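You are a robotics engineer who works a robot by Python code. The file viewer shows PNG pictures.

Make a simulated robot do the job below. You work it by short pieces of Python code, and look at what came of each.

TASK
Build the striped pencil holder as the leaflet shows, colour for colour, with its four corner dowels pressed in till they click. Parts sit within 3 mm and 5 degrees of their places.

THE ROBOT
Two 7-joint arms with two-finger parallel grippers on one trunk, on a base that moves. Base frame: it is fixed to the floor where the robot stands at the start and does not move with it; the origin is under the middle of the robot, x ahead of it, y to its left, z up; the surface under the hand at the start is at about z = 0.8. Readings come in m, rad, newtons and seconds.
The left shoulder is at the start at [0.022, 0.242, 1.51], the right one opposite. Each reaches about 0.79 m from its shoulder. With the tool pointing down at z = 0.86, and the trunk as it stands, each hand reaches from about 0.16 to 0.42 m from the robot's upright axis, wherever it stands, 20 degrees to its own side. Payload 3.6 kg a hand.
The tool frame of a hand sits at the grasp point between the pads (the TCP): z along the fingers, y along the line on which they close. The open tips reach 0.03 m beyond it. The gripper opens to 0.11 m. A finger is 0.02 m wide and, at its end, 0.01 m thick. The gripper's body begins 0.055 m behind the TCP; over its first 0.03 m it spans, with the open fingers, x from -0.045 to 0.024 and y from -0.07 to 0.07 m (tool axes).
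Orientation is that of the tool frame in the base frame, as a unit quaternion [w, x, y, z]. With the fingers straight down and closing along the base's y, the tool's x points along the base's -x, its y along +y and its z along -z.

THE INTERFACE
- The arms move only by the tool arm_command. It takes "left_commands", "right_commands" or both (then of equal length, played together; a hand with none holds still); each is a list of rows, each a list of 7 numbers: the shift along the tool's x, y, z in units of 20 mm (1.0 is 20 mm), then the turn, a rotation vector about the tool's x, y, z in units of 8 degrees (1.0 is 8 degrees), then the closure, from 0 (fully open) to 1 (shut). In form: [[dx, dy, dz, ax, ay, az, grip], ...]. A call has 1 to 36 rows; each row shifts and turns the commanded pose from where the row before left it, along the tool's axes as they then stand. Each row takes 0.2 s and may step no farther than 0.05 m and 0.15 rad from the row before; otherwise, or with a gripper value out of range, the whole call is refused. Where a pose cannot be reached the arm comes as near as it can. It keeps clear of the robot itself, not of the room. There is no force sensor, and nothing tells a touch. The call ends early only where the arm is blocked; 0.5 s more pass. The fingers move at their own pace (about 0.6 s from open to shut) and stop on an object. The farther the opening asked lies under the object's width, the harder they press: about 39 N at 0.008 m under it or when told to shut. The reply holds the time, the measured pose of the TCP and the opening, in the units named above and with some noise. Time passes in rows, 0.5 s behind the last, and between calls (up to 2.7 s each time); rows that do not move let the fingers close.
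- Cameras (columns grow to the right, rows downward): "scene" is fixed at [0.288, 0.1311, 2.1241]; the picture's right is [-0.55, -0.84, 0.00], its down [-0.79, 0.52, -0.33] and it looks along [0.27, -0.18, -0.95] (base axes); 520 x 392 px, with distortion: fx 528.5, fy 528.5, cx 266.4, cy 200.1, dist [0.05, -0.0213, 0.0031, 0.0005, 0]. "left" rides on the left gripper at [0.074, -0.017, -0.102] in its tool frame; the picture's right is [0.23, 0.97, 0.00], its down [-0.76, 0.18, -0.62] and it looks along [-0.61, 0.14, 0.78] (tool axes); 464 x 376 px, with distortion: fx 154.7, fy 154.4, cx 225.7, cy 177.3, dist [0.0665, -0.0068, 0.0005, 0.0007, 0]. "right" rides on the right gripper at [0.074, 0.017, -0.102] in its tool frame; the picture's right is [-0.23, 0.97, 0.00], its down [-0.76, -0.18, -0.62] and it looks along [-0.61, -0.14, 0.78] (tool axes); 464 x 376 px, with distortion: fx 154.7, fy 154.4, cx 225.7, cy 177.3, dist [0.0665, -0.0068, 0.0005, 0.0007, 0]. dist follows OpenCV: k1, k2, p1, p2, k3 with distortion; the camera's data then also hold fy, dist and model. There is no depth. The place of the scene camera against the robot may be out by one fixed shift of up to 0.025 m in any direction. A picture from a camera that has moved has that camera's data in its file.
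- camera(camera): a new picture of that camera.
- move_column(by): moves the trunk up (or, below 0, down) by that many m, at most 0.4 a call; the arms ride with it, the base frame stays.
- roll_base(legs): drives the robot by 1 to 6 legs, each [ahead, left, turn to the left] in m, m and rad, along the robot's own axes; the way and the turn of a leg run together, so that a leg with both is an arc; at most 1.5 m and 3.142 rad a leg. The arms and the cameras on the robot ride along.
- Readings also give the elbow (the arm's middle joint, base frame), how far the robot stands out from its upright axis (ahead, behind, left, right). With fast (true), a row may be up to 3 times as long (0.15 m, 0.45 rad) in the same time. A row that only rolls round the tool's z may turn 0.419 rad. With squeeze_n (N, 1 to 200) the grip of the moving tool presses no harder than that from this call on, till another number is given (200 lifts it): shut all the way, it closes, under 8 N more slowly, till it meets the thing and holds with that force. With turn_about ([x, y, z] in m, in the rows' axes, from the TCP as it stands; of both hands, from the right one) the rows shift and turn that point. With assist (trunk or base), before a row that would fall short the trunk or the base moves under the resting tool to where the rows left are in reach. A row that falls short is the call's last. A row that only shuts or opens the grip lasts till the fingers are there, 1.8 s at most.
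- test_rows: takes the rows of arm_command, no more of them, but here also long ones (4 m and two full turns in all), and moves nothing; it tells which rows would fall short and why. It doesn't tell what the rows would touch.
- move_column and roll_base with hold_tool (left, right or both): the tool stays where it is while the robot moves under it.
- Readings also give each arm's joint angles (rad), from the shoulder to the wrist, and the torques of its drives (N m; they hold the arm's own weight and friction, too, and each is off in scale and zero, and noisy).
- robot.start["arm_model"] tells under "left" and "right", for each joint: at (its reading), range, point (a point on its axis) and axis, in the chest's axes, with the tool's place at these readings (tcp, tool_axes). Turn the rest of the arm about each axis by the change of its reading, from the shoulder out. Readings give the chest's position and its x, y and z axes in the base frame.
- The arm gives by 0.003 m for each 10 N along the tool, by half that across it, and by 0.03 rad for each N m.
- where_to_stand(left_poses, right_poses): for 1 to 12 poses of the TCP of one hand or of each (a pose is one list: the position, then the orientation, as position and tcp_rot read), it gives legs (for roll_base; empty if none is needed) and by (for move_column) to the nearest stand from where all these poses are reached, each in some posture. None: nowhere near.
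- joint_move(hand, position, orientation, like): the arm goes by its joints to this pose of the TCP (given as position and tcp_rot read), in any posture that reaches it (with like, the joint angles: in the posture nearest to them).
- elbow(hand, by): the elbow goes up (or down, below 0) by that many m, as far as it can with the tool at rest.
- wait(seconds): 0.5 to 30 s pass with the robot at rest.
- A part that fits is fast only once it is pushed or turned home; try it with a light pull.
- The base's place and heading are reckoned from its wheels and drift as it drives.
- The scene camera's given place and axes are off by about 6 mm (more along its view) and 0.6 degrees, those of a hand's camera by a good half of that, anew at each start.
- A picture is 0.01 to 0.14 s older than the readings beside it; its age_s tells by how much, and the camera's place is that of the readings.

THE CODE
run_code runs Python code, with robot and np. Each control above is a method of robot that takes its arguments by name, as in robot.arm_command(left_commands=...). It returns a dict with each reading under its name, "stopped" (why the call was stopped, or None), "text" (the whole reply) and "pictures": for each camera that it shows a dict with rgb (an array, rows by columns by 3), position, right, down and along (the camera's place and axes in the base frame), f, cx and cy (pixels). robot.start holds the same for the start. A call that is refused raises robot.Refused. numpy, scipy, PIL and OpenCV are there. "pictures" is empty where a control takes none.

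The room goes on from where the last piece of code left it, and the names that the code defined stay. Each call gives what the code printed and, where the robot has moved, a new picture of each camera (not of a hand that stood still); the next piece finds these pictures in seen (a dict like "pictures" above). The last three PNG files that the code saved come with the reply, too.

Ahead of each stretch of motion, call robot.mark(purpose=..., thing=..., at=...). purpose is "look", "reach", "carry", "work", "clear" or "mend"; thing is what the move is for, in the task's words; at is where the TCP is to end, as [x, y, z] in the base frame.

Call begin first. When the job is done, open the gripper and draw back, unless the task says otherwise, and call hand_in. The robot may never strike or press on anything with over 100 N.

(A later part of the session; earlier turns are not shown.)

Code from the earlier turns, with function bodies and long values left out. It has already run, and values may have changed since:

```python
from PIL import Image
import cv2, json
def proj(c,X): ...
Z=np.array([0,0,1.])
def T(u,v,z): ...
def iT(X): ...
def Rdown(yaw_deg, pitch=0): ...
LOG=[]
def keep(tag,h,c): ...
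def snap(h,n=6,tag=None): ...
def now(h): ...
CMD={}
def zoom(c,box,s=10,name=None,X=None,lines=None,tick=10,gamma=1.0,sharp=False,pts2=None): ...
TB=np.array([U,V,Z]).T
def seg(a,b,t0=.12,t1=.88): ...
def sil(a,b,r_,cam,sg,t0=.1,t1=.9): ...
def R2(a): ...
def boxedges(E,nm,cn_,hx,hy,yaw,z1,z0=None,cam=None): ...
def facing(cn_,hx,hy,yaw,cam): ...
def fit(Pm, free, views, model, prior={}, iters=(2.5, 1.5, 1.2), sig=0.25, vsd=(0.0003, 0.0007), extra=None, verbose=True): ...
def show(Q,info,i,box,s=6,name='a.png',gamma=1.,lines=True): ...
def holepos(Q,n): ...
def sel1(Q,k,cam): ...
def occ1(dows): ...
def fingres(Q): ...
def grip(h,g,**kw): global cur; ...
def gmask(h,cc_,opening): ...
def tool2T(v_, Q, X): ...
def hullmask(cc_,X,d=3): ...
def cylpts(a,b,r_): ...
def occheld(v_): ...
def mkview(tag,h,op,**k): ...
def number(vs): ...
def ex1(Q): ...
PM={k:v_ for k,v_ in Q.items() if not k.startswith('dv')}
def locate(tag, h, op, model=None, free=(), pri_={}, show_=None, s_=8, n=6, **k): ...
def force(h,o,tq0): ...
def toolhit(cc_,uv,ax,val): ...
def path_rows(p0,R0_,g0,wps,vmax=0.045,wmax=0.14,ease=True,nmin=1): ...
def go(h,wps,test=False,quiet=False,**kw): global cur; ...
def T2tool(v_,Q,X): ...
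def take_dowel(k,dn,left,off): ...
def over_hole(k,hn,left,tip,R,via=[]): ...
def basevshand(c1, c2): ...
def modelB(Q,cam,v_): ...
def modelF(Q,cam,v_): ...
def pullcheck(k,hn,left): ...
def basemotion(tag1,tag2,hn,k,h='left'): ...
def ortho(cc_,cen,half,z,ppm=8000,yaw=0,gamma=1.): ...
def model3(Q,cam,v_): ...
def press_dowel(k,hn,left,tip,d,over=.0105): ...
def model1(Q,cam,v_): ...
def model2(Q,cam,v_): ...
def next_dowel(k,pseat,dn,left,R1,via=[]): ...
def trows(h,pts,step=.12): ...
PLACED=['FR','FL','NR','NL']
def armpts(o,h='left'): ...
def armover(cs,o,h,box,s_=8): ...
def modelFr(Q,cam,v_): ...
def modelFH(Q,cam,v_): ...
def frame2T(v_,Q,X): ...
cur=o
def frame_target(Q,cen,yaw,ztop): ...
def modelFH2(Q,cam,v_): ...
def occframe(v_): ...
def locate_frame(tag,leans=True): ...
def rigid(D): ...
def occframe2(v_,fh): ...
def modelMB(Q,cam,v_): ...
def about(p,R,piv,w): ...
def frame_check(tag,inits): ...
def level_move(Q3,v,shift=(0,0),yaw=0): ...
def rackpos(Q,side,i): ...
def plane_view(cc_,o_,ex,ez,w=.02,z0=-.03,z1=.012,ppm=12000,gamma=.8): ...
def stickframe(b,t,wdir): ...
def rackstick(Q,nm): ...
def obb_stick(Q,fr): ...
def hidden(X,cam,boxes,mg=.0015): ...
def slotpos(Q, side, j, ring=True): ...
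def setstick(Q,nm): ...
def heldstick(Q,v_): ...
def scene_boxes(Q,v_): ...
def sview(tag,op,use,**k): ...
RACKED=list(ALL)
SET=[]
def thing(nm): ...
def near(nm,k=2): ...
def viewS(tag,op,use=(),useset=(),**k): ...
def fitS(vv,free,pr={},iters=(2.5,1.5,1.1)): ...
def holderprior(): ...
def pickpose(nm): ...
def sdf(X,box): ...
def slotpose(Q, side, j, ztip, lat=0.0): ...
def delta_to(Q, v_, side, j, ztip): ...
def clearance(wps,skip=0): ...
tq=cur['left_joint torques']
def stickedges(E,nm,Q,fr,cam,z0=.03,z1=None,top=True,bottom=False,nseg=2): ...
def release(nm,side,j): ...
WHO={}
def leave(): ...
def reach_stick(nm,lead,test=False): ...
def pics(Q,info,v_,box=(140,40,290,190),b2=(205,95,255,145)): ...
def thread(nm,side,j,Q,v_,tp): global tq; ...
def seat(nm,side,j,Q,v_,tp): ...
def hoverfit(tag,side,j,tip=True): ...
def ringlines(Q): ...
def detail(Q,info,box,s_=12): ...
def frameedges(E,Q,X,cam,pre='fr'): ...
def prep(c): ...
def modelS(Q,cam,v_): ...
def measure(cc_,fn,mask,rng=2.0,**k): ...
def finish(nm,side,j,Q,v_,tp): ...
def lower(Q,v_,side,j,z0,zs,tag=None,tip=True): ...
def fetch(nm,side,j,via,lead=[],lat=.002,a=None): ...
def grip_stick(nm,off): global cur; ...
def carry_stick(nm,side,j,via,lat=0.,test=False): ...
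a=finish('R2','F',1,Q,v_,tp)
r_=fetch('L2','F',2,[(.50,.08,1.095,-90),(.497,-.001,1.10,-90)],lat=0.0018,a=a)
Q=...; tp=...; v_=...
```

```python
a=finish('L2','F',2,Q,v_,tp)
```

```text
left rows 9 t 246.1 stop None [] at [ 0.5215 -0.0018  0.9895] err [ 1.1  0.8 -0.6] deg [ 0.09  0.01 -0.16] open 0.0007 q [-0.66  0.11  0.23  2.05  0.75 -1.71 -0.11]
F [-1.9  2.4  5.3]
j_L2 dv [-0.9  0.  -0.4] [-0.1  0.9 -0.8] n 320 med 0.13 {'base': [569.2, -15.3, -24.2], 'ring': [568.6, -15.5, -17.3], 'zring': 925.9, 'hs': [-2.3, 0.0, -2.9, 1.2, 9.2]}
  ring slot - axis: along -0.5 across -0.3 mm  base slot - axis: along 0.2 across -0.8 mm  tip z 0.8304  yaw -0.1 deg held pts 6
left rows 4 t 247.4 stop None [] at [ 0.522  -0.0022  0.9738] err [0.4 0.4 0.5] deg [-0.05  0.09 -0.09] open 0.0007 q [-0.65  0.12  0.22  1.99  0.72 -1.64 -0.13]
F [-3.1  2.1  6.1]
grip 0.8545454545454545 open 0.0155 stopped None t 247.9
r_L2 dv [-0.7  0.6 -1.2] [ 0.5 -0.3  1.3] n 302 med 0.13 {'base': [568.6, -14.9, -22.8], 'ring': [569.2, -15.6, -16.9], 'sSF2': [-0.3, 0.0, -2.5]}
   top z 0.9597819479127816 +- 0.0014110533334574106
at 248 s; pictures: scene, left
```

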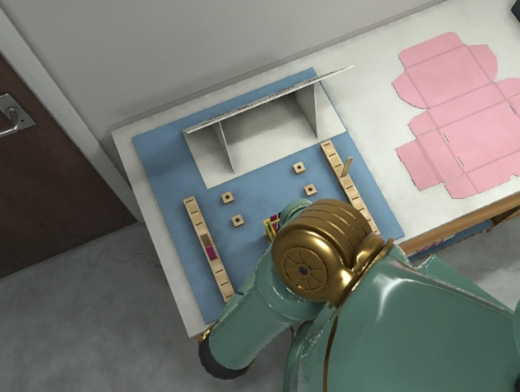

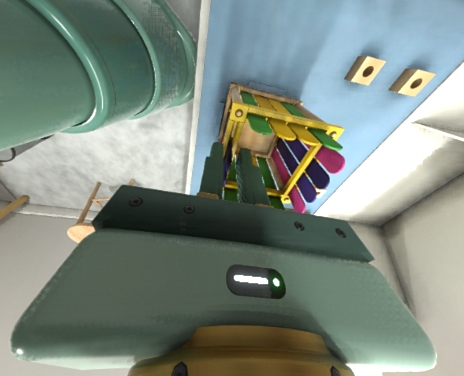

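```python
XO=0.0015
r_=fetch('L3','F',3,[(.505,.085,1.095,-90),(.50,.019,1.10,-90)],lat=0.0015,a=a)
print(r_ is None)
if r_ is not None: Q,info,v_,tp=r_
```

```text
left rows 9 t 250.3 stop None [] at [0.6144 0.1824 0.9655] err [ 0.6 -1.2 -0.8] deg [ 0.08  0.16 -0.08] open 0.0155 q [-0.88  0.28  0.59  1.71  1.07 -1.29 -0.7 ]
p_L3 dv [ 0.   1.1 -0.5] [-0.5 -0.1 -1.8] n 401 med 0.12 {'base': [568.9, -15.0, -23.0], 'ring': [569.2, -15.6, -16.9]}
off [-0.6  0.2  1.2]
open 0.0003 None
g_L3 dv [ 0.4  0.  -0. ] [-0.5 -0.5 -1.8] n 396 med 0.13 {'base': [569.1, -15.3, -21.6], 'ring': [569.2, -15.6, -16.9]}
tip in tool [ -1.4   0.3 158.3]
[(11.5, 'rackL'), (39.0, 'sL4'), (19.1, 'ringF'), (4.1, 'sSF2'), (3.9, 'sSF2')] (13, 'every row is in reach')
left rows 13 t 254.7 stop None [] at [0.5245 0.0162 1.088 ] err [ 1.8 -0.3 -2.9] deg [-0.03  0.01 -0.04] open 0.0003 q [-0.72  0.05  0.4   2.41  1.06 -2.17  0.05]
h_L3 dv [-0.5  0.7  0.7] [-2.6 -0.4  1.3] n 462 med 0.13 {'base': [569.0, -15.4, -20.6], 'ring': [569.0, -15.5, -18.0], 'zring': 926.0, 'hs': [-1.7, -0.1, -1.5, -1.2, 8.8]}
  ring slot - axis: along -1.2 across -0.3 mm  base slot - axis: along -1.7 across -1.9 mm  tip z 0.9303  yaw 0.1 deg held pts 22
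False
at 255 s; pictures: scene, left, a.png
```

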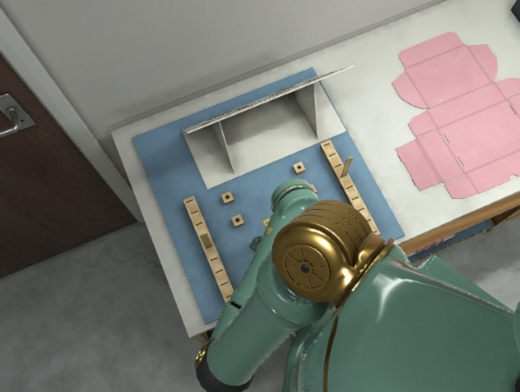

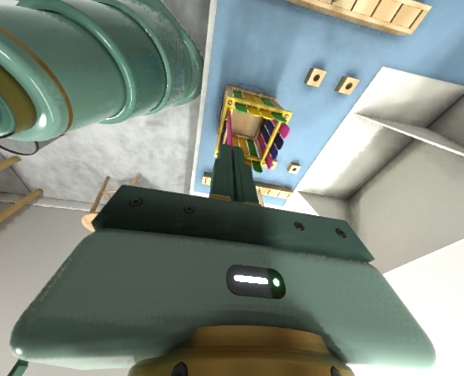

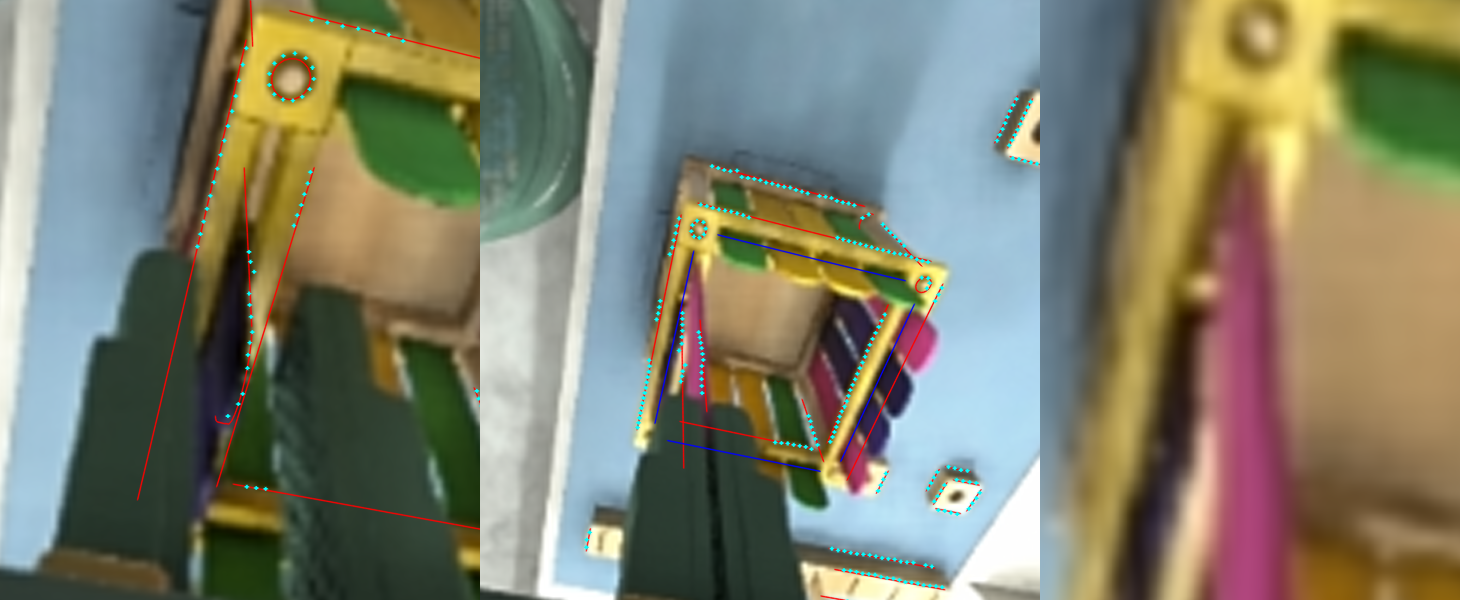

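```python
a=finish('L3','F',3,Q,v_,tp)
```

```text
left rows 9 t 256.9 stop None [] at [0.5228 0.0169 0.9882] err [ 2.3 -0.1 -1.3] deg [ 0.12  0.07 -0.07] open 0.0003 q [-0.7   0.07  0.28  2.06  0.73 -1.67 -0.19]
F [-1.   0.2  0.7]
j_L3 dv [-1.2  0.5 -0.4] [-0.3 -1.3 -1.9] n 349 med 0.16 {'base': [569.1, -15.1, -23.0], 'ring': [570.1, -16.0, -18.5], 'zring': 925.6, 'hs': [-1.4, -0.0, -1.4, -1.0, 8.8]}
  ring slot - axis: along -1.2 across -1.2 mm  base slot - axis: along -0.5 across -0.4 mm  tip z 0.8295  yaw 0.1 deg held pts 3
left rows 4 t 257.9 stop None [] at [0.5216 0.0149 0.9828] err [ 0.7 -2.1  9.2] deg [ 0.45 -0.09 -0.26] open 0.0003 q [-0.69  0.07  0.28  2.04  0.72 -1.65 -0.2 ]
F [-4.8  2.  36.3]
NOT HOME 0.00917884862437035
Traceback (most recent call last):
  File "code99", line 1, in <module>
    a=finish('L3','F',3,Q,v_,tp)
  File "code82", line 7, in finish
    Q,info=seat(nm,side,j,Q,v_,tp);return show(Q,info,0,(190,100,270,200),6,None)
    ^^^^^^
TypeError: cannot unpack non-iterable NoneType object
at 258 s; pictures: scene, left
```

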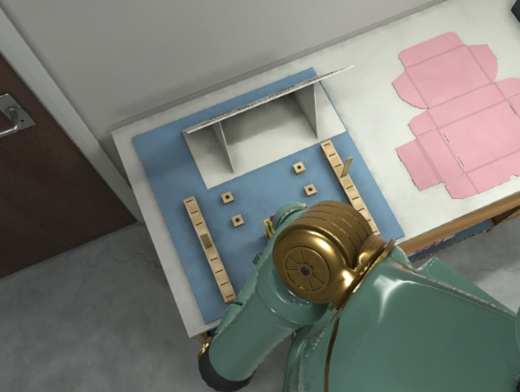

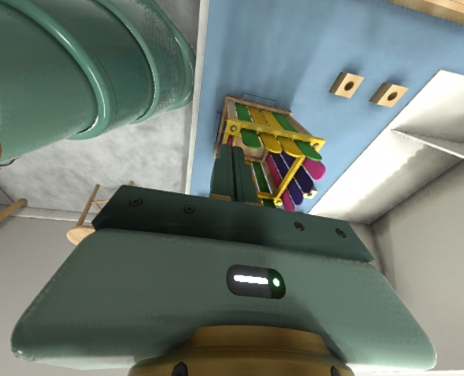

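```python
import inspect
print({k:np.round(v,4).tolist() if hasattr(v,'tolist') else v for k,v in PM.items()})
print(iT(CMD['left'][0]),iT(now('left')[0]))
```

```text
{'calleft': [0.0018, -0.0046, -0.0022, -0.0028, -0.0078, -0.0008], 'base': [0.5691, -0.0151, -0.023], 'ba': 0.0554, 'zb': 0.8242, 'hp': 0.0478, 'hr': 0.005, 'sh': 0.013, 'ty': -0.0203, 'zs': 0.8241, 'zm': 0.8068, 'rd': 0.0046, 'zsh': 0.9121, 'stR1': [0.6804, -0.1232], 'stR2': [0.7504, -0.1245], 'stL1': [0.6842, 0.086], 'stL2': [0.7542, 0.0849], 'topR1': [0.6804, -0.1234], 'topR2': [0.7503, -0.1251], 'topL1': [0.6841, 0.0858], 'topL2': [0.754, 0.0846], 'rkR': [0.6399, -0.2173], 'rkL': [0.6475, 0.1815], 'rkh': [0.1456, 0.015], 'zr': 0.8322, 'fw': 0.009, 'fz': 0.0301, 'h1': [-0.0006, 0.0004, -0.0005, 0.0], 'zsh2': 0.918, 'rp': 0.003, 'leanFR': [0.0018, -0.0001], 'leanFL': [0.0, -0.0006], 'leanNR': [0.0008, 0.0011], 'leanNL': [-0.001, -0.0002], 'h2': [0.0008, 0.0004, 0.0008, 0.0], 'h3': [0.0001, -0.0006, 0.0001, 0.0], 'rc': 0.0049, 'h4': [-0.0009, -0.0003, -0.0009, 0.0], 'fa': 0.0554, 'fi': 0.0403, 'ft': 0.0078, 'fhr': 0.003, 'fr': [0.9232, 0.1932, -0.0944], 'fh': [-0.0081, 0.0466, 0.0236, 0.0397, -0.0104, 0.0165], 'ring': [0.5701, -0.016, -0.0185], 'zring': 0.9258, 'pitch': 0.0339, 'sl': 0.1495, 'sw': 0.0171, 'stk': 0.0017, 'sL0': [0.0, 0.0, 0.0, 0.0], 'sL1': [0.0, 0.0, 0.0, 0.0], 'sL2': [0.0, 0.0, 0.0, 0.0], 'sL3': [0.0, 0.0, 0.0, 0.0], 'sL4': [0.0, 0.0, 0.0, 0.0], 'sL5': [0.0, 0.0, 0.0, 0.0], 'sL6': [0.0, 0.0, 0.0, 0.0], 'sL7': [0.0, 0.0, 0.0, 0.0], 'sL8': [0.0, 0.0, 0.0, 0.0], 'sR0': [0.0, 0.0, 0.0, 0.0], 'sR1': [0.0, 0.0, 0.0, 0.0], 'sR2': [0.0, 0.0, 0.0, 0.0], 'sR3': [0.0, 0.0, 0.0, 0.0], 'sR4': [0.0, 0.0, 0.0, 0.0], 'sR5': [0.0, 0.0, 0.0, 0.0], 'sR6': [0.0, 0.0, 0.0, 0.0], 'sR7': [0.0, 0.0, 0.0, 0.0],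 'sR8': [0.0, 0.0, 0.0, 0.0], 'hs': [-0.0014, -0.0, -0.0014, -0.001, 0.0088], 'hs0': [-0.0017, -0.0001, -0.0015, -0.0012, 0.0088], 'sSB0': [0.0, 0.0, 0.0], 'sSB1': [0.0, 0.0, 0.0], 'rfa': 0.0554, 'sSB2': [0.0, 0.0, 0.0], 'sSB3': [0.0, 0.0, 0.0], 'sSL0': [0.0, 0.0, 0.0], 'sSL1': [0.0, 0.0, 0.0], 'sSL2': [0.0, 0.0, 0.0], 'sSL3': [0.0, 0.0, 0.0], 'sSR0': [0.0, 0.0, 0.0], 'sSR1': [0.0, 0.0, 0.0], 'sSR2': [0.0, 0.0, 0.0], 'sSR3': [0.0, 0.0, 0.0], 'sSF0': [0.0, 0.0, 0.0], 'sSF1': [0.0, 0.0, 0.0], 'sSF2': [0.0, 0.0, 0.0]}
[0.5209 0.017  0.9736] [0.5216 0.0149 0.9828]
at 258 s; pictures: none, as the robot has not moved
```

```python
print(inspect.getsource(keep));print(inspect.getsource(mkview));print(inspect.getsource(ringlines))
c_stuck=snap('left',8,'stuck_L3')
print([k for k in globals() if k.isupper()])
```

```text
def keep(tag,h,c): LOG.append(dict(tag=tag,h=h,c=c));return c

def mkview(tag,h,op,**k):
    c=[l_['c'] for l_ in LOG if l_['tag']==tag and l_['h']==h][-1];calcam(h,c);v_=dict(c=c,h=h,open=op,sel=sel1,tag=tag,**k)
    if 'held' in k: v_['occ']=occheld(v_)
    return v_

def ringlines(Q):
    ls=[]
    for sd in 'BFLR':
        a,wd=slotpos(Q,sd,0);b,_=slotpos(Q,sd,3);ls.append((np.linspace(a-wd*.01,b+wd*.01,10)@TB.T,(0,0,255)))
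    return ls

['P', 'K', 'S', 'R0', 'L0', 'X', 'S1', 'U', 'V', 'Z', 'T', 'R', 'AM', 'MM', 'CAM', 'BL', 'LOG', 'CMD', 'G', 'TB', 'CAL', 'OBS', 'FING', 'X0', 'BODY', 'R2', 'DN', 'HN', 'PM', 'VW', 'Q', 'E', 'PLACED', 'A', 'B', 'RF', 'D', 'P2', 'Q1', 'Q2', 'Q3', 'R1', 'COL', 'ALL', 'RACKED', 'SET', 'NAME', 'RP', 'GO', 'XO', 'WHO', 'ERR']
at 258 s; pictures: none, as the robot has not moved
```

```python
def getc(tag): return [l_['c'] for l_ in LOG if l_['tag']==tag and l_['h']=='left'][-1]
ims=[zoom(getc(t_),(216,102,242,152),14) for t_ in ('h_R3','h_R2','h_L2','h_L3')]
Image.fromarray(np.hstack(ims)).save('a.png')
ims=[zoom(getc(t_),(205,88,265,160),8) for t_ in ('j_L2','j_L3','stuck_L3')]
Image.fromarray(np.hstack(ims)).save('b.png')
```

```text
at 258 s; pictures: a.png, b.png
```

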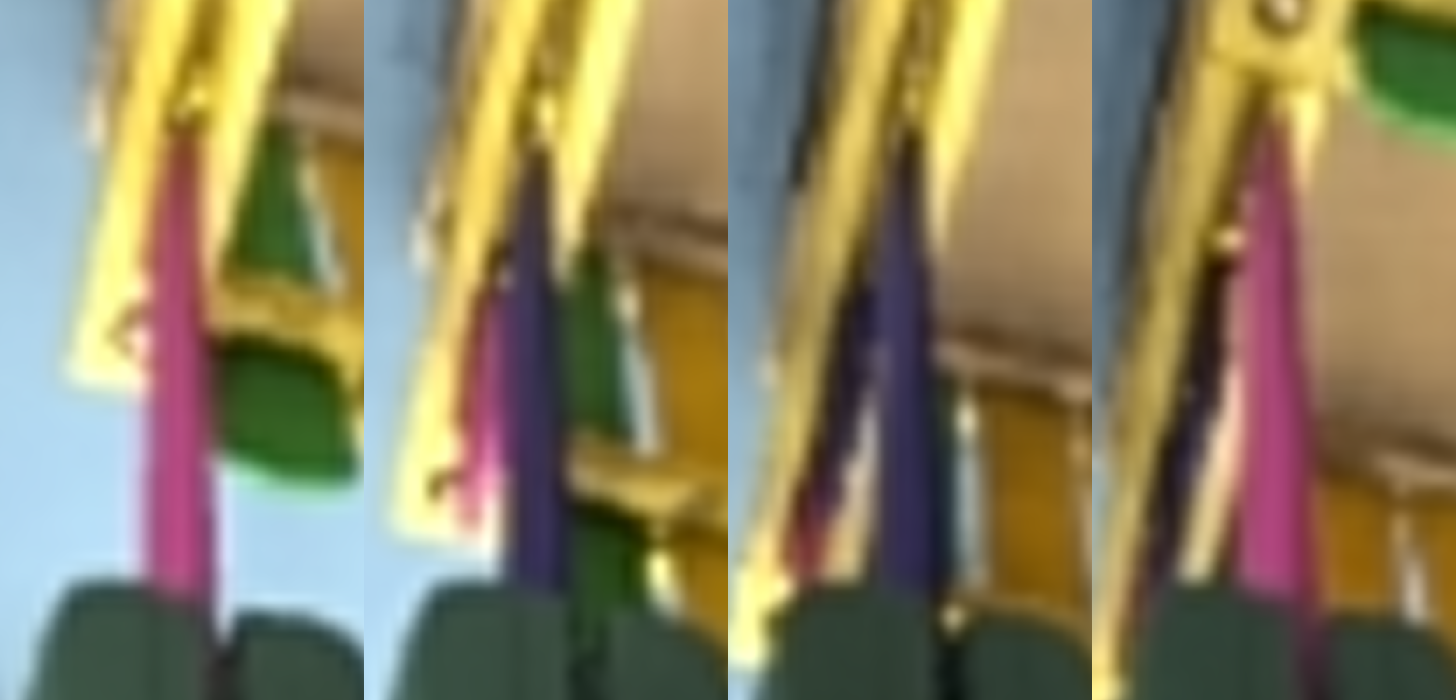

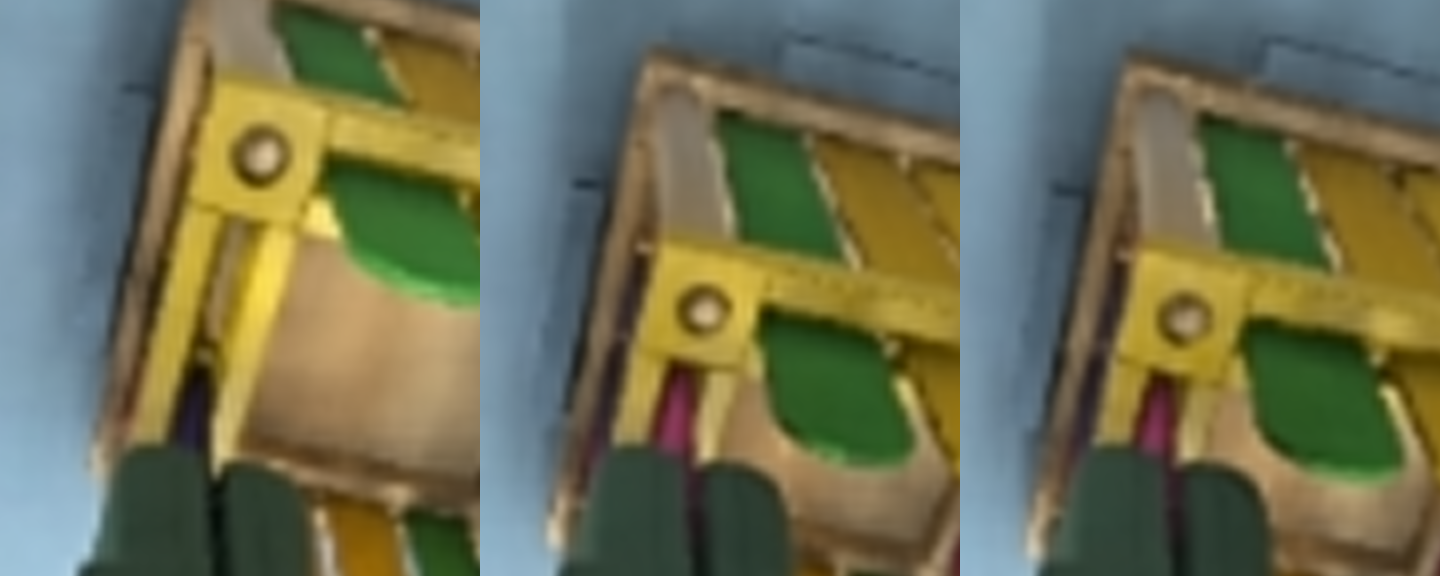

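```python
cs=[getc(t_) for t_ in ('h_R3','h_R2','h_L2','h_L3')]
hsl=[[-2.5,0,-2.4,1.3,8.5],[-3.9,0,-4.6,.5,8.5],[-2.4,0,-2.9,1.2,9.2],[-1.7,-.1,-1.5,-1.2,8.8]]
def outline(c,h):
    p,R=c['tool'];h=np.array(h)/1000
    t=p+R@np.array([h[0],h[1],h[4]]);b=p+R@np.array([h[2],h[3],h[4]+PM['sl']]);E={}
    stickedges(E,'held',PM,stickframe(iT(b),iT(t),iT(R[:,0])),iT(c['position']),z0=.009,z1=.128,top=False,bottom=True)
    return [E[k](np.linspace(0,1,24))@TB.T for k in E]
ims=[zoom(c,(218,104,240,150),14,lines=outline(c,h)) for c,h in zip(cs,hsl)]
ims.append(zoom(cs[3],(218,104,240,150),14,lines=outline(cs[3],[-1.4,0,-1.0,.6,8.8])))
Image.fromarray(np.hstack(ims)).save('a.png')
PM['hs0']=np.array([-.0014,0,-.0012,.0006,.0088]);PM['hs']=PM['hs0'].copy()
bk={k:PM[k].copy() for k in ('base','ring','hs')}
Qs,infos,vs,tps=hoverfit('stuck2_L3','F',3,False)
Image.fromarray(detail(Qs,infos,(200,85,335,215),7)).save('b.png')
```

```text
stuck2_L3 dv [ 0.   1.5 -0.9] [-0.7 -0.1 -0.3] n 335 med 0.16 {'base': [569.3, -15.2, -25.1], 'ring': [570.1, -16.0, -18.5], 'zring': 925.2, 'hs': [-1.0, 0.1, -1.1, 0.8, 8.8]}
  ring slot - axis: along -0.7 across -0.4 mm  base slot - axis: along -0.2 across 1.4 mm  tip z 0.8236  yaw -0.0 deg held pts 5
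at 258 s; pictures: a.png, b.png
```

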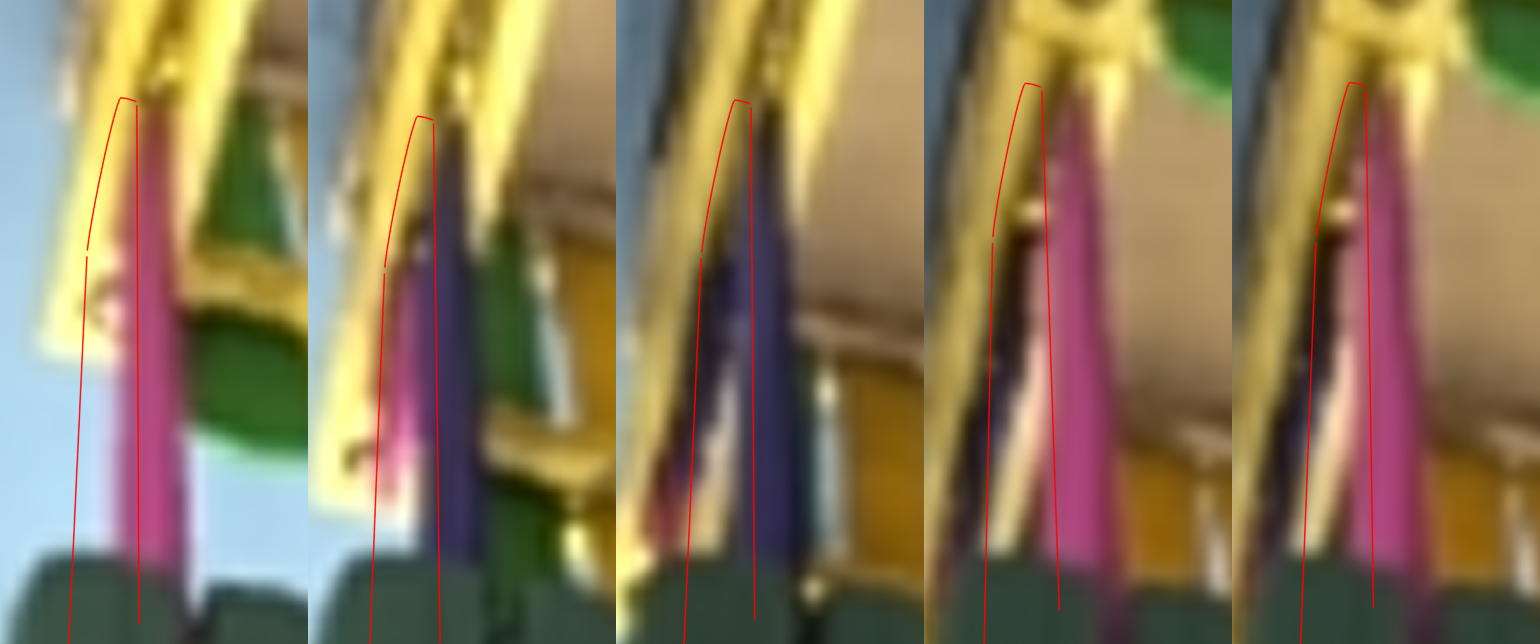

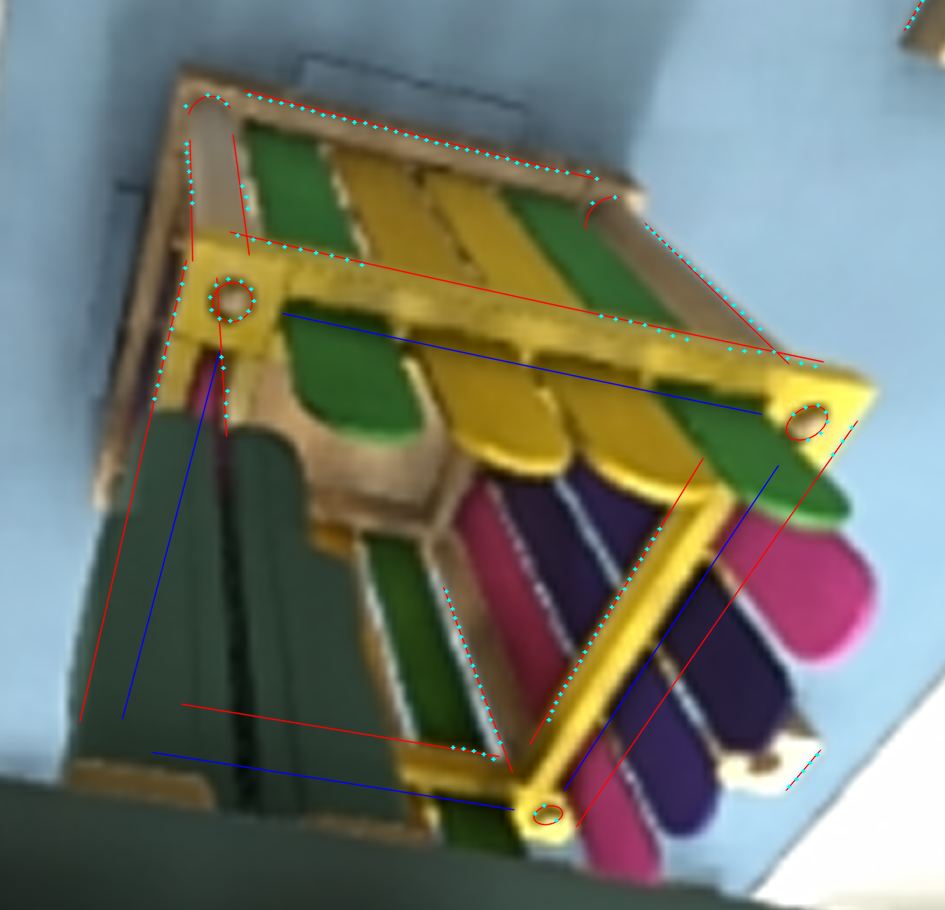

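```python
p,R,g=CMD['left']
for k in ('base','ring'): PM[k]=Qs[k]
PM['hs0']=np.array([-.0012,0,-.0011,.0008,.0088]);PM['hs']=PM['hs0'].copy()
uu=T(1,0,0)-T(0,0,0);vvv=T(0,1,0)-T(0,0,0)
p1=p+Z*.0105;p2=p+Z*.0155-uu*.0012-vvv*.0005
robot.mark(purpose='mend',thing=thing('L3'),at=[float(x) for x in p2])
o=go('left',[(p1,R,1,.006),(p2,R,1,.003)]);print('F',force('left',o,tq))
Q,info,v_,tp=hoverfit('j2_L3','F',3,False)
Image.fromarray(detail(Q,info,(200,85,335,215),7)).save('a.png')
```

```text
left rows 4 t 259.6 stop None [] at [0.5201 0.0168 0.9862] err [ 0.4  0.2 -2.9] deg [ 0.22  0.05 -0.08] open 0.0003 q [-0.7   0.07  0.28  2.06  0.73 -1.66 -0.19]
F [-0.   0.2  1.2]
j2_L3 dv [ 0.5 -0.4  0.6] [-0.9 -0.  -1.4] n 340 med 0.15 {'base': [568.8, -15.1, -21.7], 'ring': [569.4, -16.1, -14.1], 'zring': 925.1, 'hs': [-0.9, 0.1, -1.0, 0.9, 8.8]}
  ring slot - axis: along -1.0 across -0.7 mm  base slot - axis: along 0.4 across 0.9 mm  tip z 0.8285  yaw 0.0 deg held pts 4
at 260 s; pictures: scene, left, a.png
```

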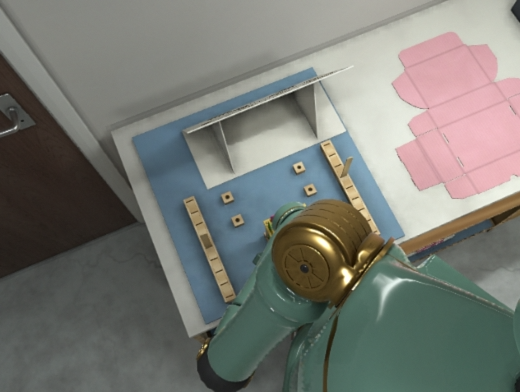

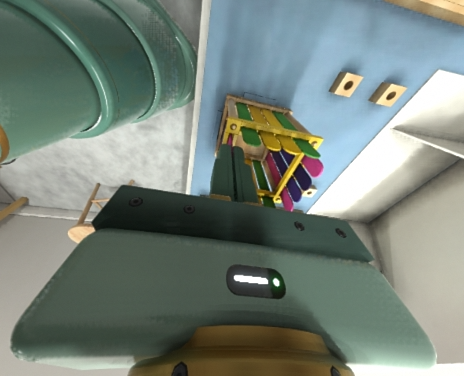

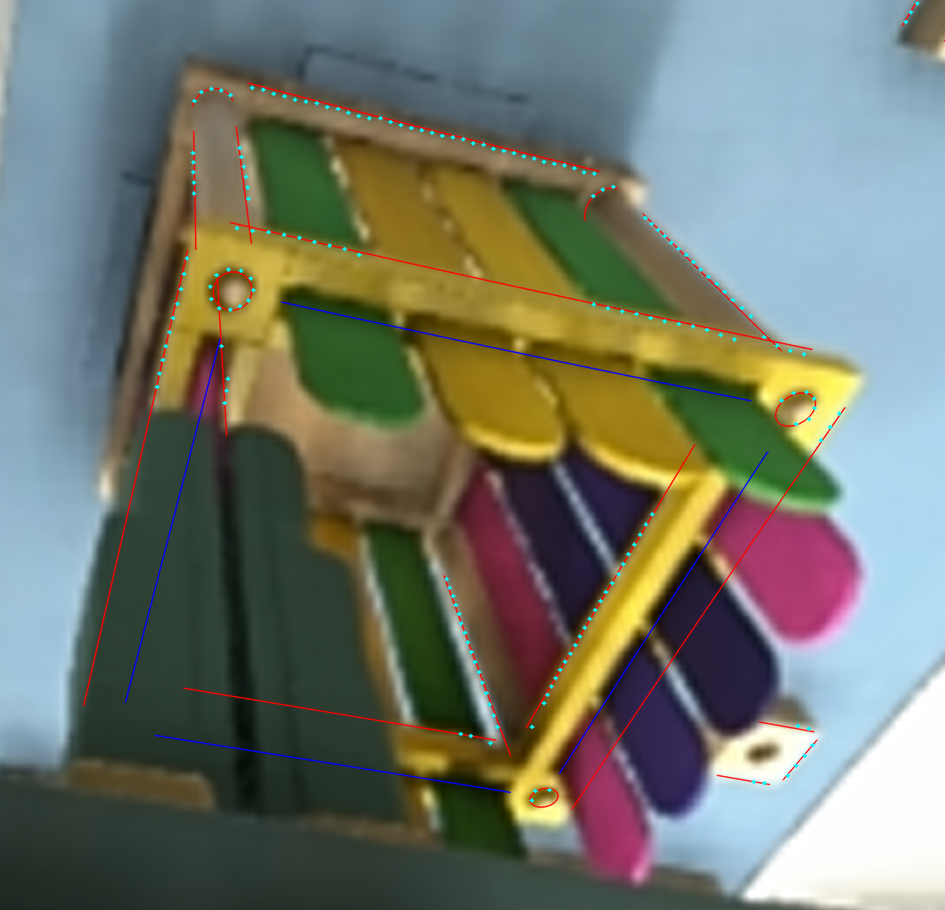

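```python
pe,Re=delta_to({**Q,'ring':Q['base']},v_,'F',3,.8135);p0=CMD['left'][0].copy()
robot.mark(purpose='mend',thing=thing('L3'),at=[float(x) for x in pe])
d_=(pe-Z*0)-p0;print(iT(d_)*1000)
pa=pe+Z*.0135;pb=pe+Z*.0065
o=go('left',[(pa,Re,1,.003),(pb,Re,1,.0035)]);F_=force('left',o,tq);e=(now('left')[0]-pb)[2];print('F',F_,'e',e)
if F_[2]<7 and e<.0012:
    o=go('left',[(pe,Re,1,.004)]);F_=force('left',o,tq);e=(now('left')[0]-pe)[2];print('F',F_,'e',e)
    if e<.003:
        Q,info=release('L3','F',3);a=show(Q,info,0,(190,100,270,200),6,'a.png')
```

```text
[  0.9715   0.4886 -14.9927]
left rows 3 t 260.5 stop None [] at [0.5207 0.0169 0.9799] err [ 0.  -0.2 -0.7] deg [ 0.15 -0.03 -0.1 ] open 0.0003 q [-0.7   0.08  0.28  2.03  0.73 -1.63 -0.2 ]
F [-2.5  0.5  2.4] e -0.0006975148008463439
left rows 2 t 261.2 stop None [] at [0.5208 0.018  0.9737] err [ 0.1  1.  -0.4] deg [ 0.02  0.06 -0.14] open 0.0003 q [-0.69  0.08  0.27  2.    0.72 -1.61 -0.22]
F [-3.7  0.7  4.2] e -0.00035860572977874927
grip 0.8545454545454545 open 0.0156 stopped None t 261.8
r_L3 dv [ 0.6 -0.4 -1. ] [-1.8  0.8  0.3] n 315 med 0.16 {'base': [568.6, -15.3, -18.6], 'ring': [568.9, -16.0, -16.0], 'sSF3': [0.4, 0.4, -3.3]}
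   top z 0.958986171732376 +- 0.0011462997550893063
at 262 s; pictures: scene, left, a.png
```

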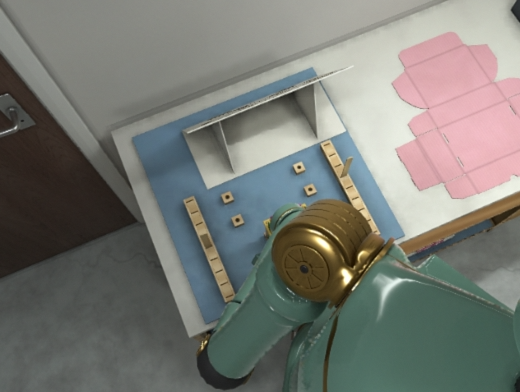

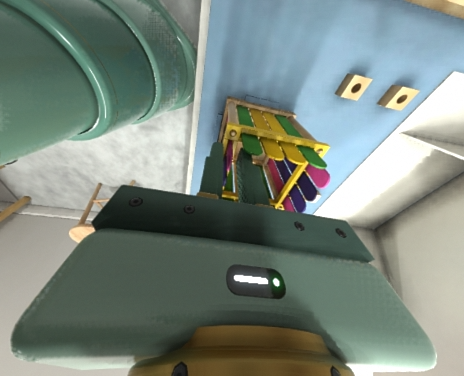

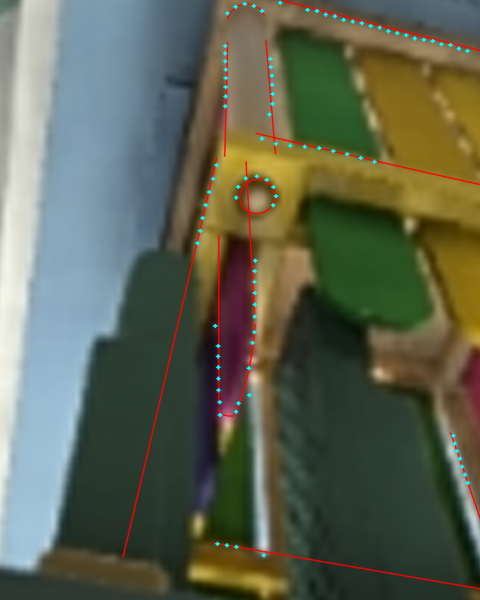

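```python
def camat(p,R):
    return dict(getc('r_L3'),position=p+R@np.array([.074,-.017,-.102]),right=R@np.array([.23,.97,0]),down=R@np.array([-.76,.18,-.62]),along=R@np.array([-.61,.14,.78]))
tags=[l_['tag'] for l_ in LOG if l_['h']=='left'];print(tags[:12])
bg=np.asarray(robot.start['pictures']['left']['rgb']).copy()
cands=[(.47,.03,1.07,-90),(.48,.06,1.09,-70),(.50,.10,1.09,-45),(.53,.14,1.09,-20),(.45,.0,1.05,-90),(.50,.09,1.12,-60)]
ims=[]
for u_,v2,z_,y_ in cands:
    p=T(u_,v2,z_);R=Rdown(y_);c=camat(p,R);im=bg.copy()
    for sn in SET:
        o_,M=setstick(PM,sn);q=proj(c,np.array([o_+M[:,2]*.012,o_+M[:,2]*.149])@TB.T)
        cv2.line(im,tuple(np.int32(q[0])),tuple(np.int32(q[1])),(255,0,0) if sn[1]=='F' else (0,0,255),1)
    ims.append(im)
    print((u_,v2,z_,y_),go('left',leave()+[(p,R,0.)],test=True))
Image.fromarray(np.vstack([np.hstack(ims[:3]),np.hstack(ims[3:])])).save('a.png')
```

```text
['start', 'stand1', 'look1', 'd1_hover', 'd1_pre', 'd1_grip', 'd1_over', 'd1_mouth', 'd1_press', 'd1_press2', 'd1_pull', 'd2_pre']
(0.47, 0.03, 1.07, -90) (4, 'every row is in reach')
(0.48, 0.06, 1.09, -70) (6, 'every row is in reach')
(0.5, 0.1, 1.09, -45) (9, 'every row is in reach')
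(0.53, 0.14, 1.09, -20) (12, 'every row is in reach')
(0.45, 0.0, 1.05, -90) (4, 'every row is in reach')
(0.5, 0.09, 1.12, -60) (7, 'left hand would fall short: row 7 (row 7: joint 4 at its end (1 is at the shoulder); short by 0.015 m and 0.052 rad; the last pose is in reach with the trunk moved by 0.05 m; with assist the robot looks for a place from which the rows are in reach)')
at 262 s; pictures: scene, a.png
```

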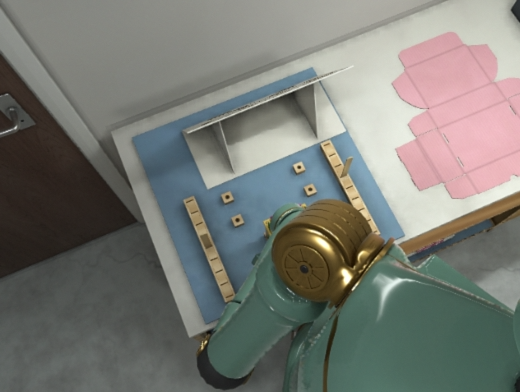

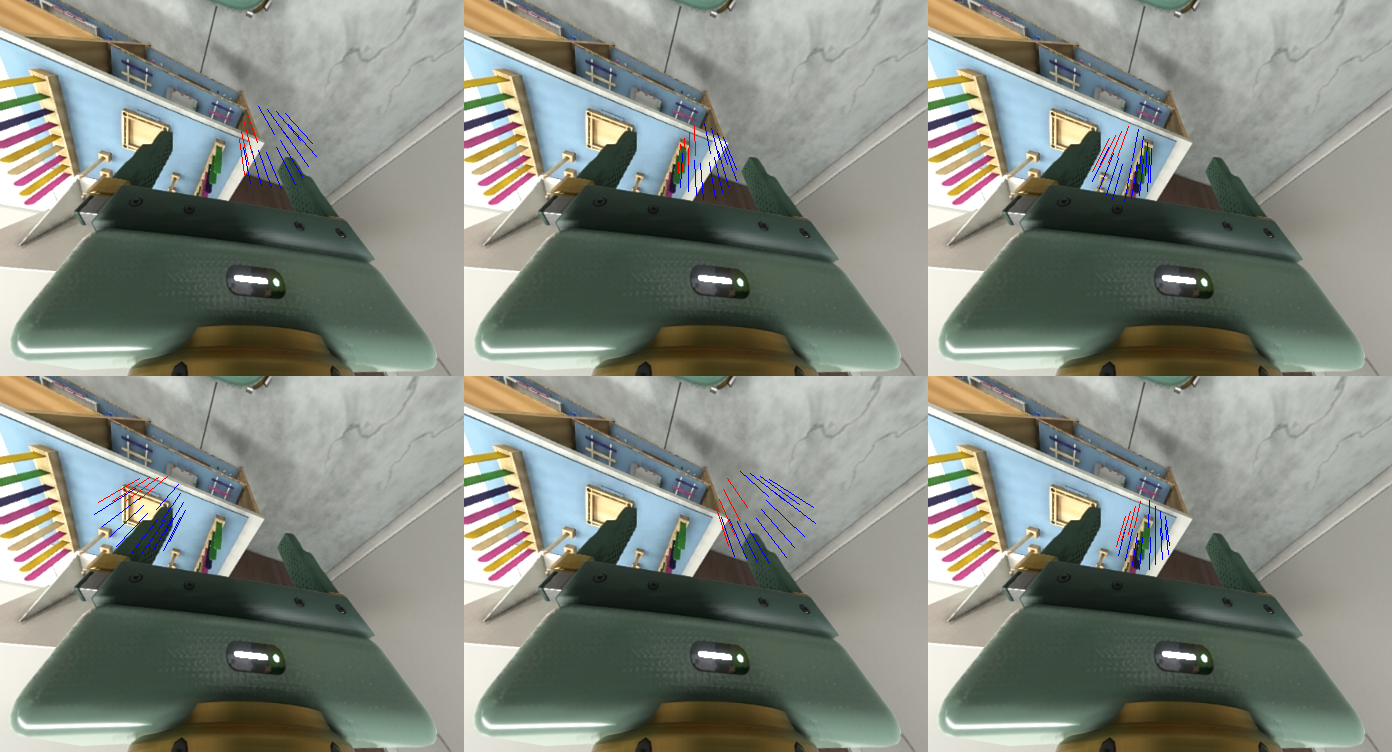

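```python
p=T(.47,.08,1.09);R=Rdown(-64)
wp=leave()+[(p,R,0.)]
t_=go('left',wp,test=True);print(t_)
if 'every row' in t_[1]:
    robot.mark(purpose='clear',thing='pencil holder',at=[float(x) for x in p])
    go('left',wp)
    vv=viewS('final',.11,useset=list(SET))
    zoom(vv[0]['c'],(180,105,290,210),9,'a.png')
```

```text
(6, 'every row is in reach')
left rows 6 t 263.5 stop None [] at [0.471  0.0806 1.09  ] err [1.  0.6 0. ] deg [ 0.23 -0.21 -0.05] open 0.11 q [-0.98 -0.22  0.47  2.5   0.86 -1.84  0.13]
at 263 s; pictures: scene, left, a.png
```

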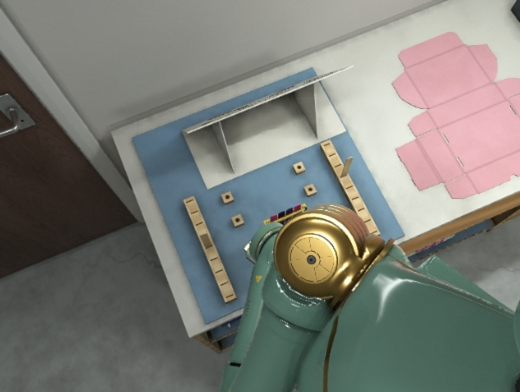

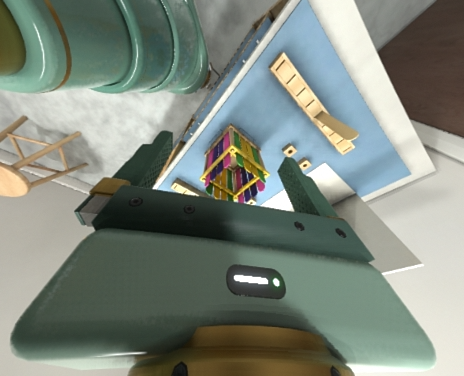

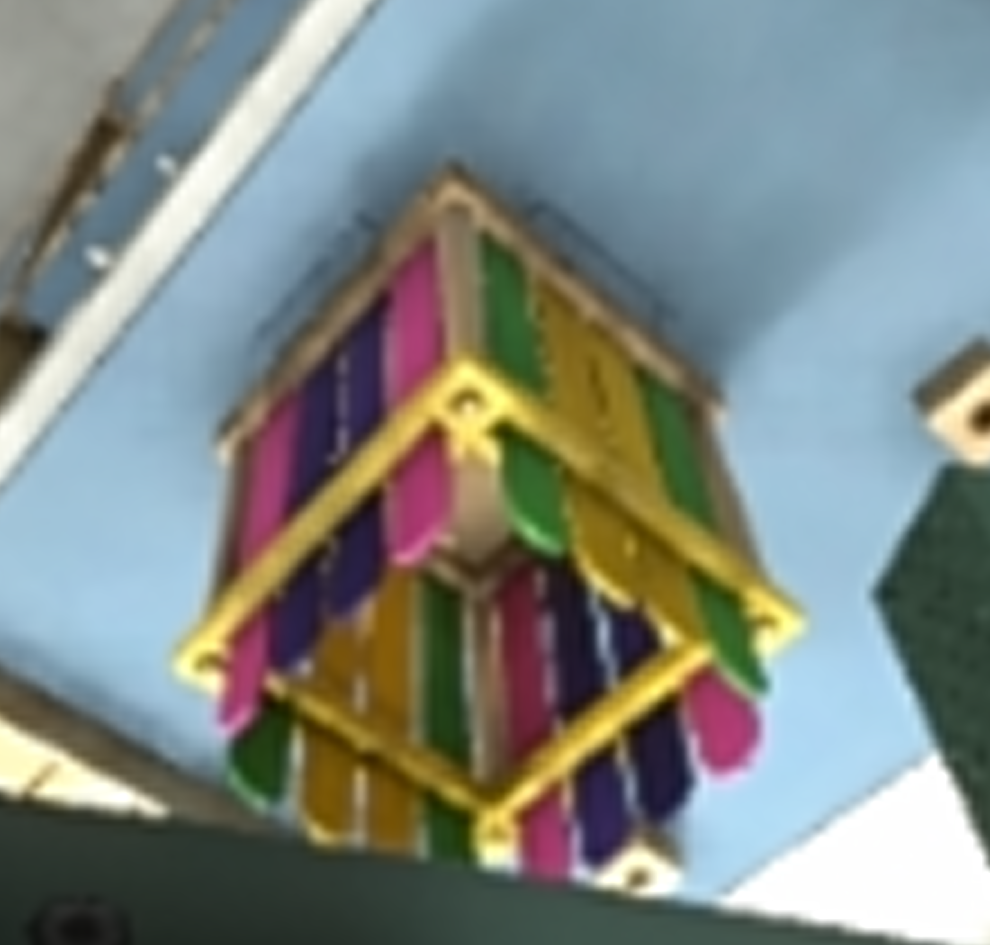

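```python
fr=['base','ring','zring']+['s'+sn for sn in SET]
pr={'base':(PM['base'],[.002,.002,.02]),'ring':(PM['ring'],[.002,.002,.02]),'zring':(.926,.002)}
for sn in SET: pr['s'+sn]=(np.zeros(3),[.001,.001,.005])
Q,info=fitS(vv,fr,pr,iters=(2.2,1.4,1.0))
for sn in SET: print(sn,WHO[sn],thing(WHO[sn]),'top %.4f +- %.4f'%(setstick(Q,sn)[0][2]+Q['sl'],info['sd']['s'+sn][2]))
print('ring-base',np.round((Q['ring']-Q['base'])*1000,1),'zring',Q['zring'])
Qn=dict(Q)
for sn in SET: Qn['s'+sn]=np.zeros(3)
c=vv[0]['c'];E={}
for sn in SET: stickedges(E,'s'+sn,Qn,setstick(Qn,sn),iT(c['position']),z0=.12)
cc_=info['cams'][0]
zoom(cc_,(190,115,280,210),10,'a.png',lines=[E[k](np.linspace(0,1,24))@TB.T for k in E])
zoom(seen['scene'],(170,120,400,320),4,'b.png')
```

```text
final dv [-0.3 -0.1 -0.9] [-1.4  0.7  0.5] n 602 med 0.13 {'base': [568.6, -15.2, -23.5], 'ring': [568.0, -15.3, -17.1], 'zring': 927.5, 'sSB0': [-0.1, -0.1, -0.0], 'sSB1': [0.5, 0.5, -0.2], 'sSB2': [0.7, 1.0, -1.5], 'sSB3': [-0.7, -1.0, 1.0], 'sSL0': [0.1, -0.0, 1.2], 'sSL1': [0.5, 0.5, 3.0], 'sSL2': [0.8, 0.8, 5.1], 'sSL3': [0.4, 0.7, -0.3], 'sSR0': [-0.6, -0.3, -3.5], 'sSR1': [-0.7, -0.5, -0.2], 'sSR2': [1.1, 1.0, -1.4], 'sSR3': [0.2, 0.2, 0.0], 'sSF0': [0.0, -0.1, 2.6], 'sSF1': [-1.0, -0.5, -0.8], 'sSF2': [-0.6, -0.2, -1.0], 'sSF3': [0.8, 0.8, 1.3]}
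SB0 R8 pink stick top 0.9622 +- 0.0045
SB1 L8 purple stick top 0.9620 +- 0.0045
SB2 L6 purple stick top 0.9608 +- 0.0012
SB3 R6 pink stick top 0.9632 +- 0.0015
SL0 L0 green stick top 0.9635 +- 0.0016
SL1 L7 yellow stick top 0.9652 +- 0.0017
SL2 R7 yellow stick top 0.9674 +- 0.0017
SL3 L5 green stick top 0.9619 +- 0.0045
SR0 R1 green stick top 0.9588 +- 0.0013
SR1 R0 yellow stick top 0.9620 +- 0.0045
SR2 R4 yellow stick top 0.9609 +- 0.0045
SR3 L1 green stick top 0.9622 +- 0.0045
SF0 R3 pink stick top 0.9649 +- 0.0015
SF1 R2 purple stick top 0.9614 +- 0.0016
SF2 L2 purple stick top 0.9612 +- 0.0015
SF3 L3 pink stick top 0.9636 +- 0.0016
ring-base [-0.6 -0.1  6.4] zring 0.9274950363273712
at 263 s; pictures: a.png, b.png
```

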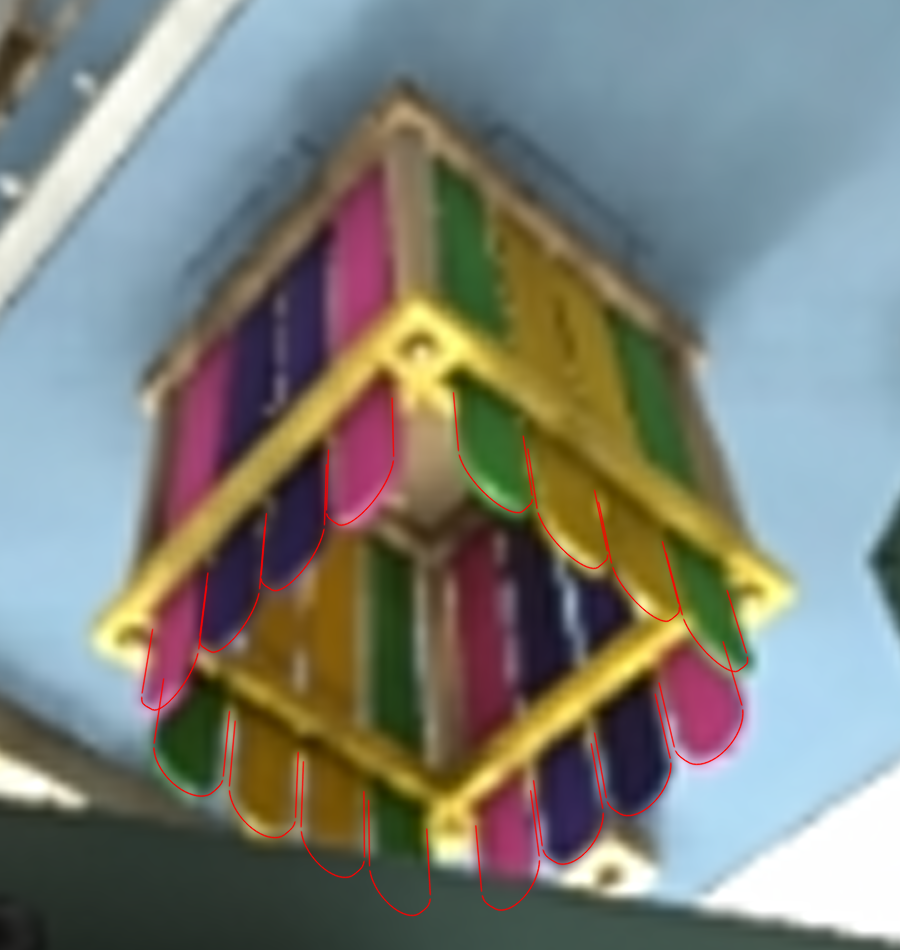

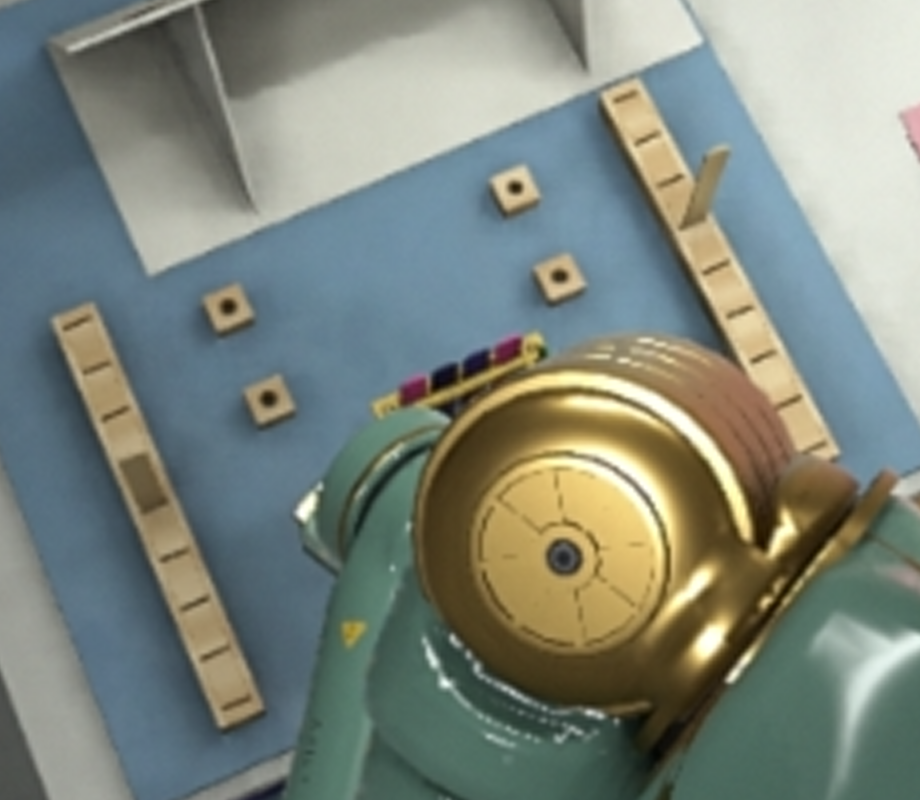

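```python
us=['SL0','SL1','SL2','SL3','SB0','SB1','SB2','SB3']
v2=number([mkview('r_L3','left',.016,dow=[],placed=PLACED,ring=True,racked=list(RACKED),set=list(SET),use=[],useset=us)])
pr={'base':(PM['base'],[.001,.001,.01]),'ring':(PM['ring'],[.001,.001,.01])}
for sn in us: pr['s'+sn]=(np.zeros(3),[.0007,.0007,.005])
Q2,info2=fitS(v2,['base','ring']+['s'+sn for sn in us],pr,iters=(2.5,1.4,1.0))
for sn in us: print(sn,'top %.4f +- %.4f'%(setstick(Q2,sn)[0][2]+Q2['sl'],info2['sd']['s'+sn][2]))
Qn=dict(Q2);E={};cc_=info2['cams'][0]
for sn in us:
    Qn['s'+sn]=np.zeros(3);stickedges(E,'s'+sn,Qn,setstick(Qn,sn),iT(cc_['position']),z0=.125)
zoom(cc_,(215,90,340,220),8,'a.png',lines=[E[k](np.linspace(0,1,24))@TB.T for k in E])
print(cur['left_opening'],cur['right_opening'])
```

```text
r_L3 dv [ 0.6 -0.4 -1.3] [-0.2  0.4 -1.2] n 500 med 0.16 {'base': [568.4, -15.2, -15.6], 'ring': [568.6, -15.7, -18.5], 'sSL0': [-0.9, -0.2, -1.5], 'sSL1': [0.0, 0.1, -0.5], 'sSL2': [0.4, 0.7, 0.6], 'sSL3': [0.4, 0.7, 0.1], 'sSB0': [-0.2, -0.1, -0.1], 'sSB1': [0.3, 0.3, -0.2], 'sSB2': [0.4, 0.4, -1.3], 'sSB3': [-0.6, -0.7, -2.0]}
SL0 top 0.9608 +- 0.0010
SL1 top 0.9617 +- 0.0009
SL2 top 0.9628 +- 0.0008
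SL3 top 0.9624 +- 0.0007
SB0 top 0.9621 +- 0.0045
SB1 top 0.9621 +- 0.0045
SB2 top 0.9609 +- 0.0006
SB3 top 0.9602 +- 0.0006
0.11 0.1098
at 263 s; pictures: a.png
```

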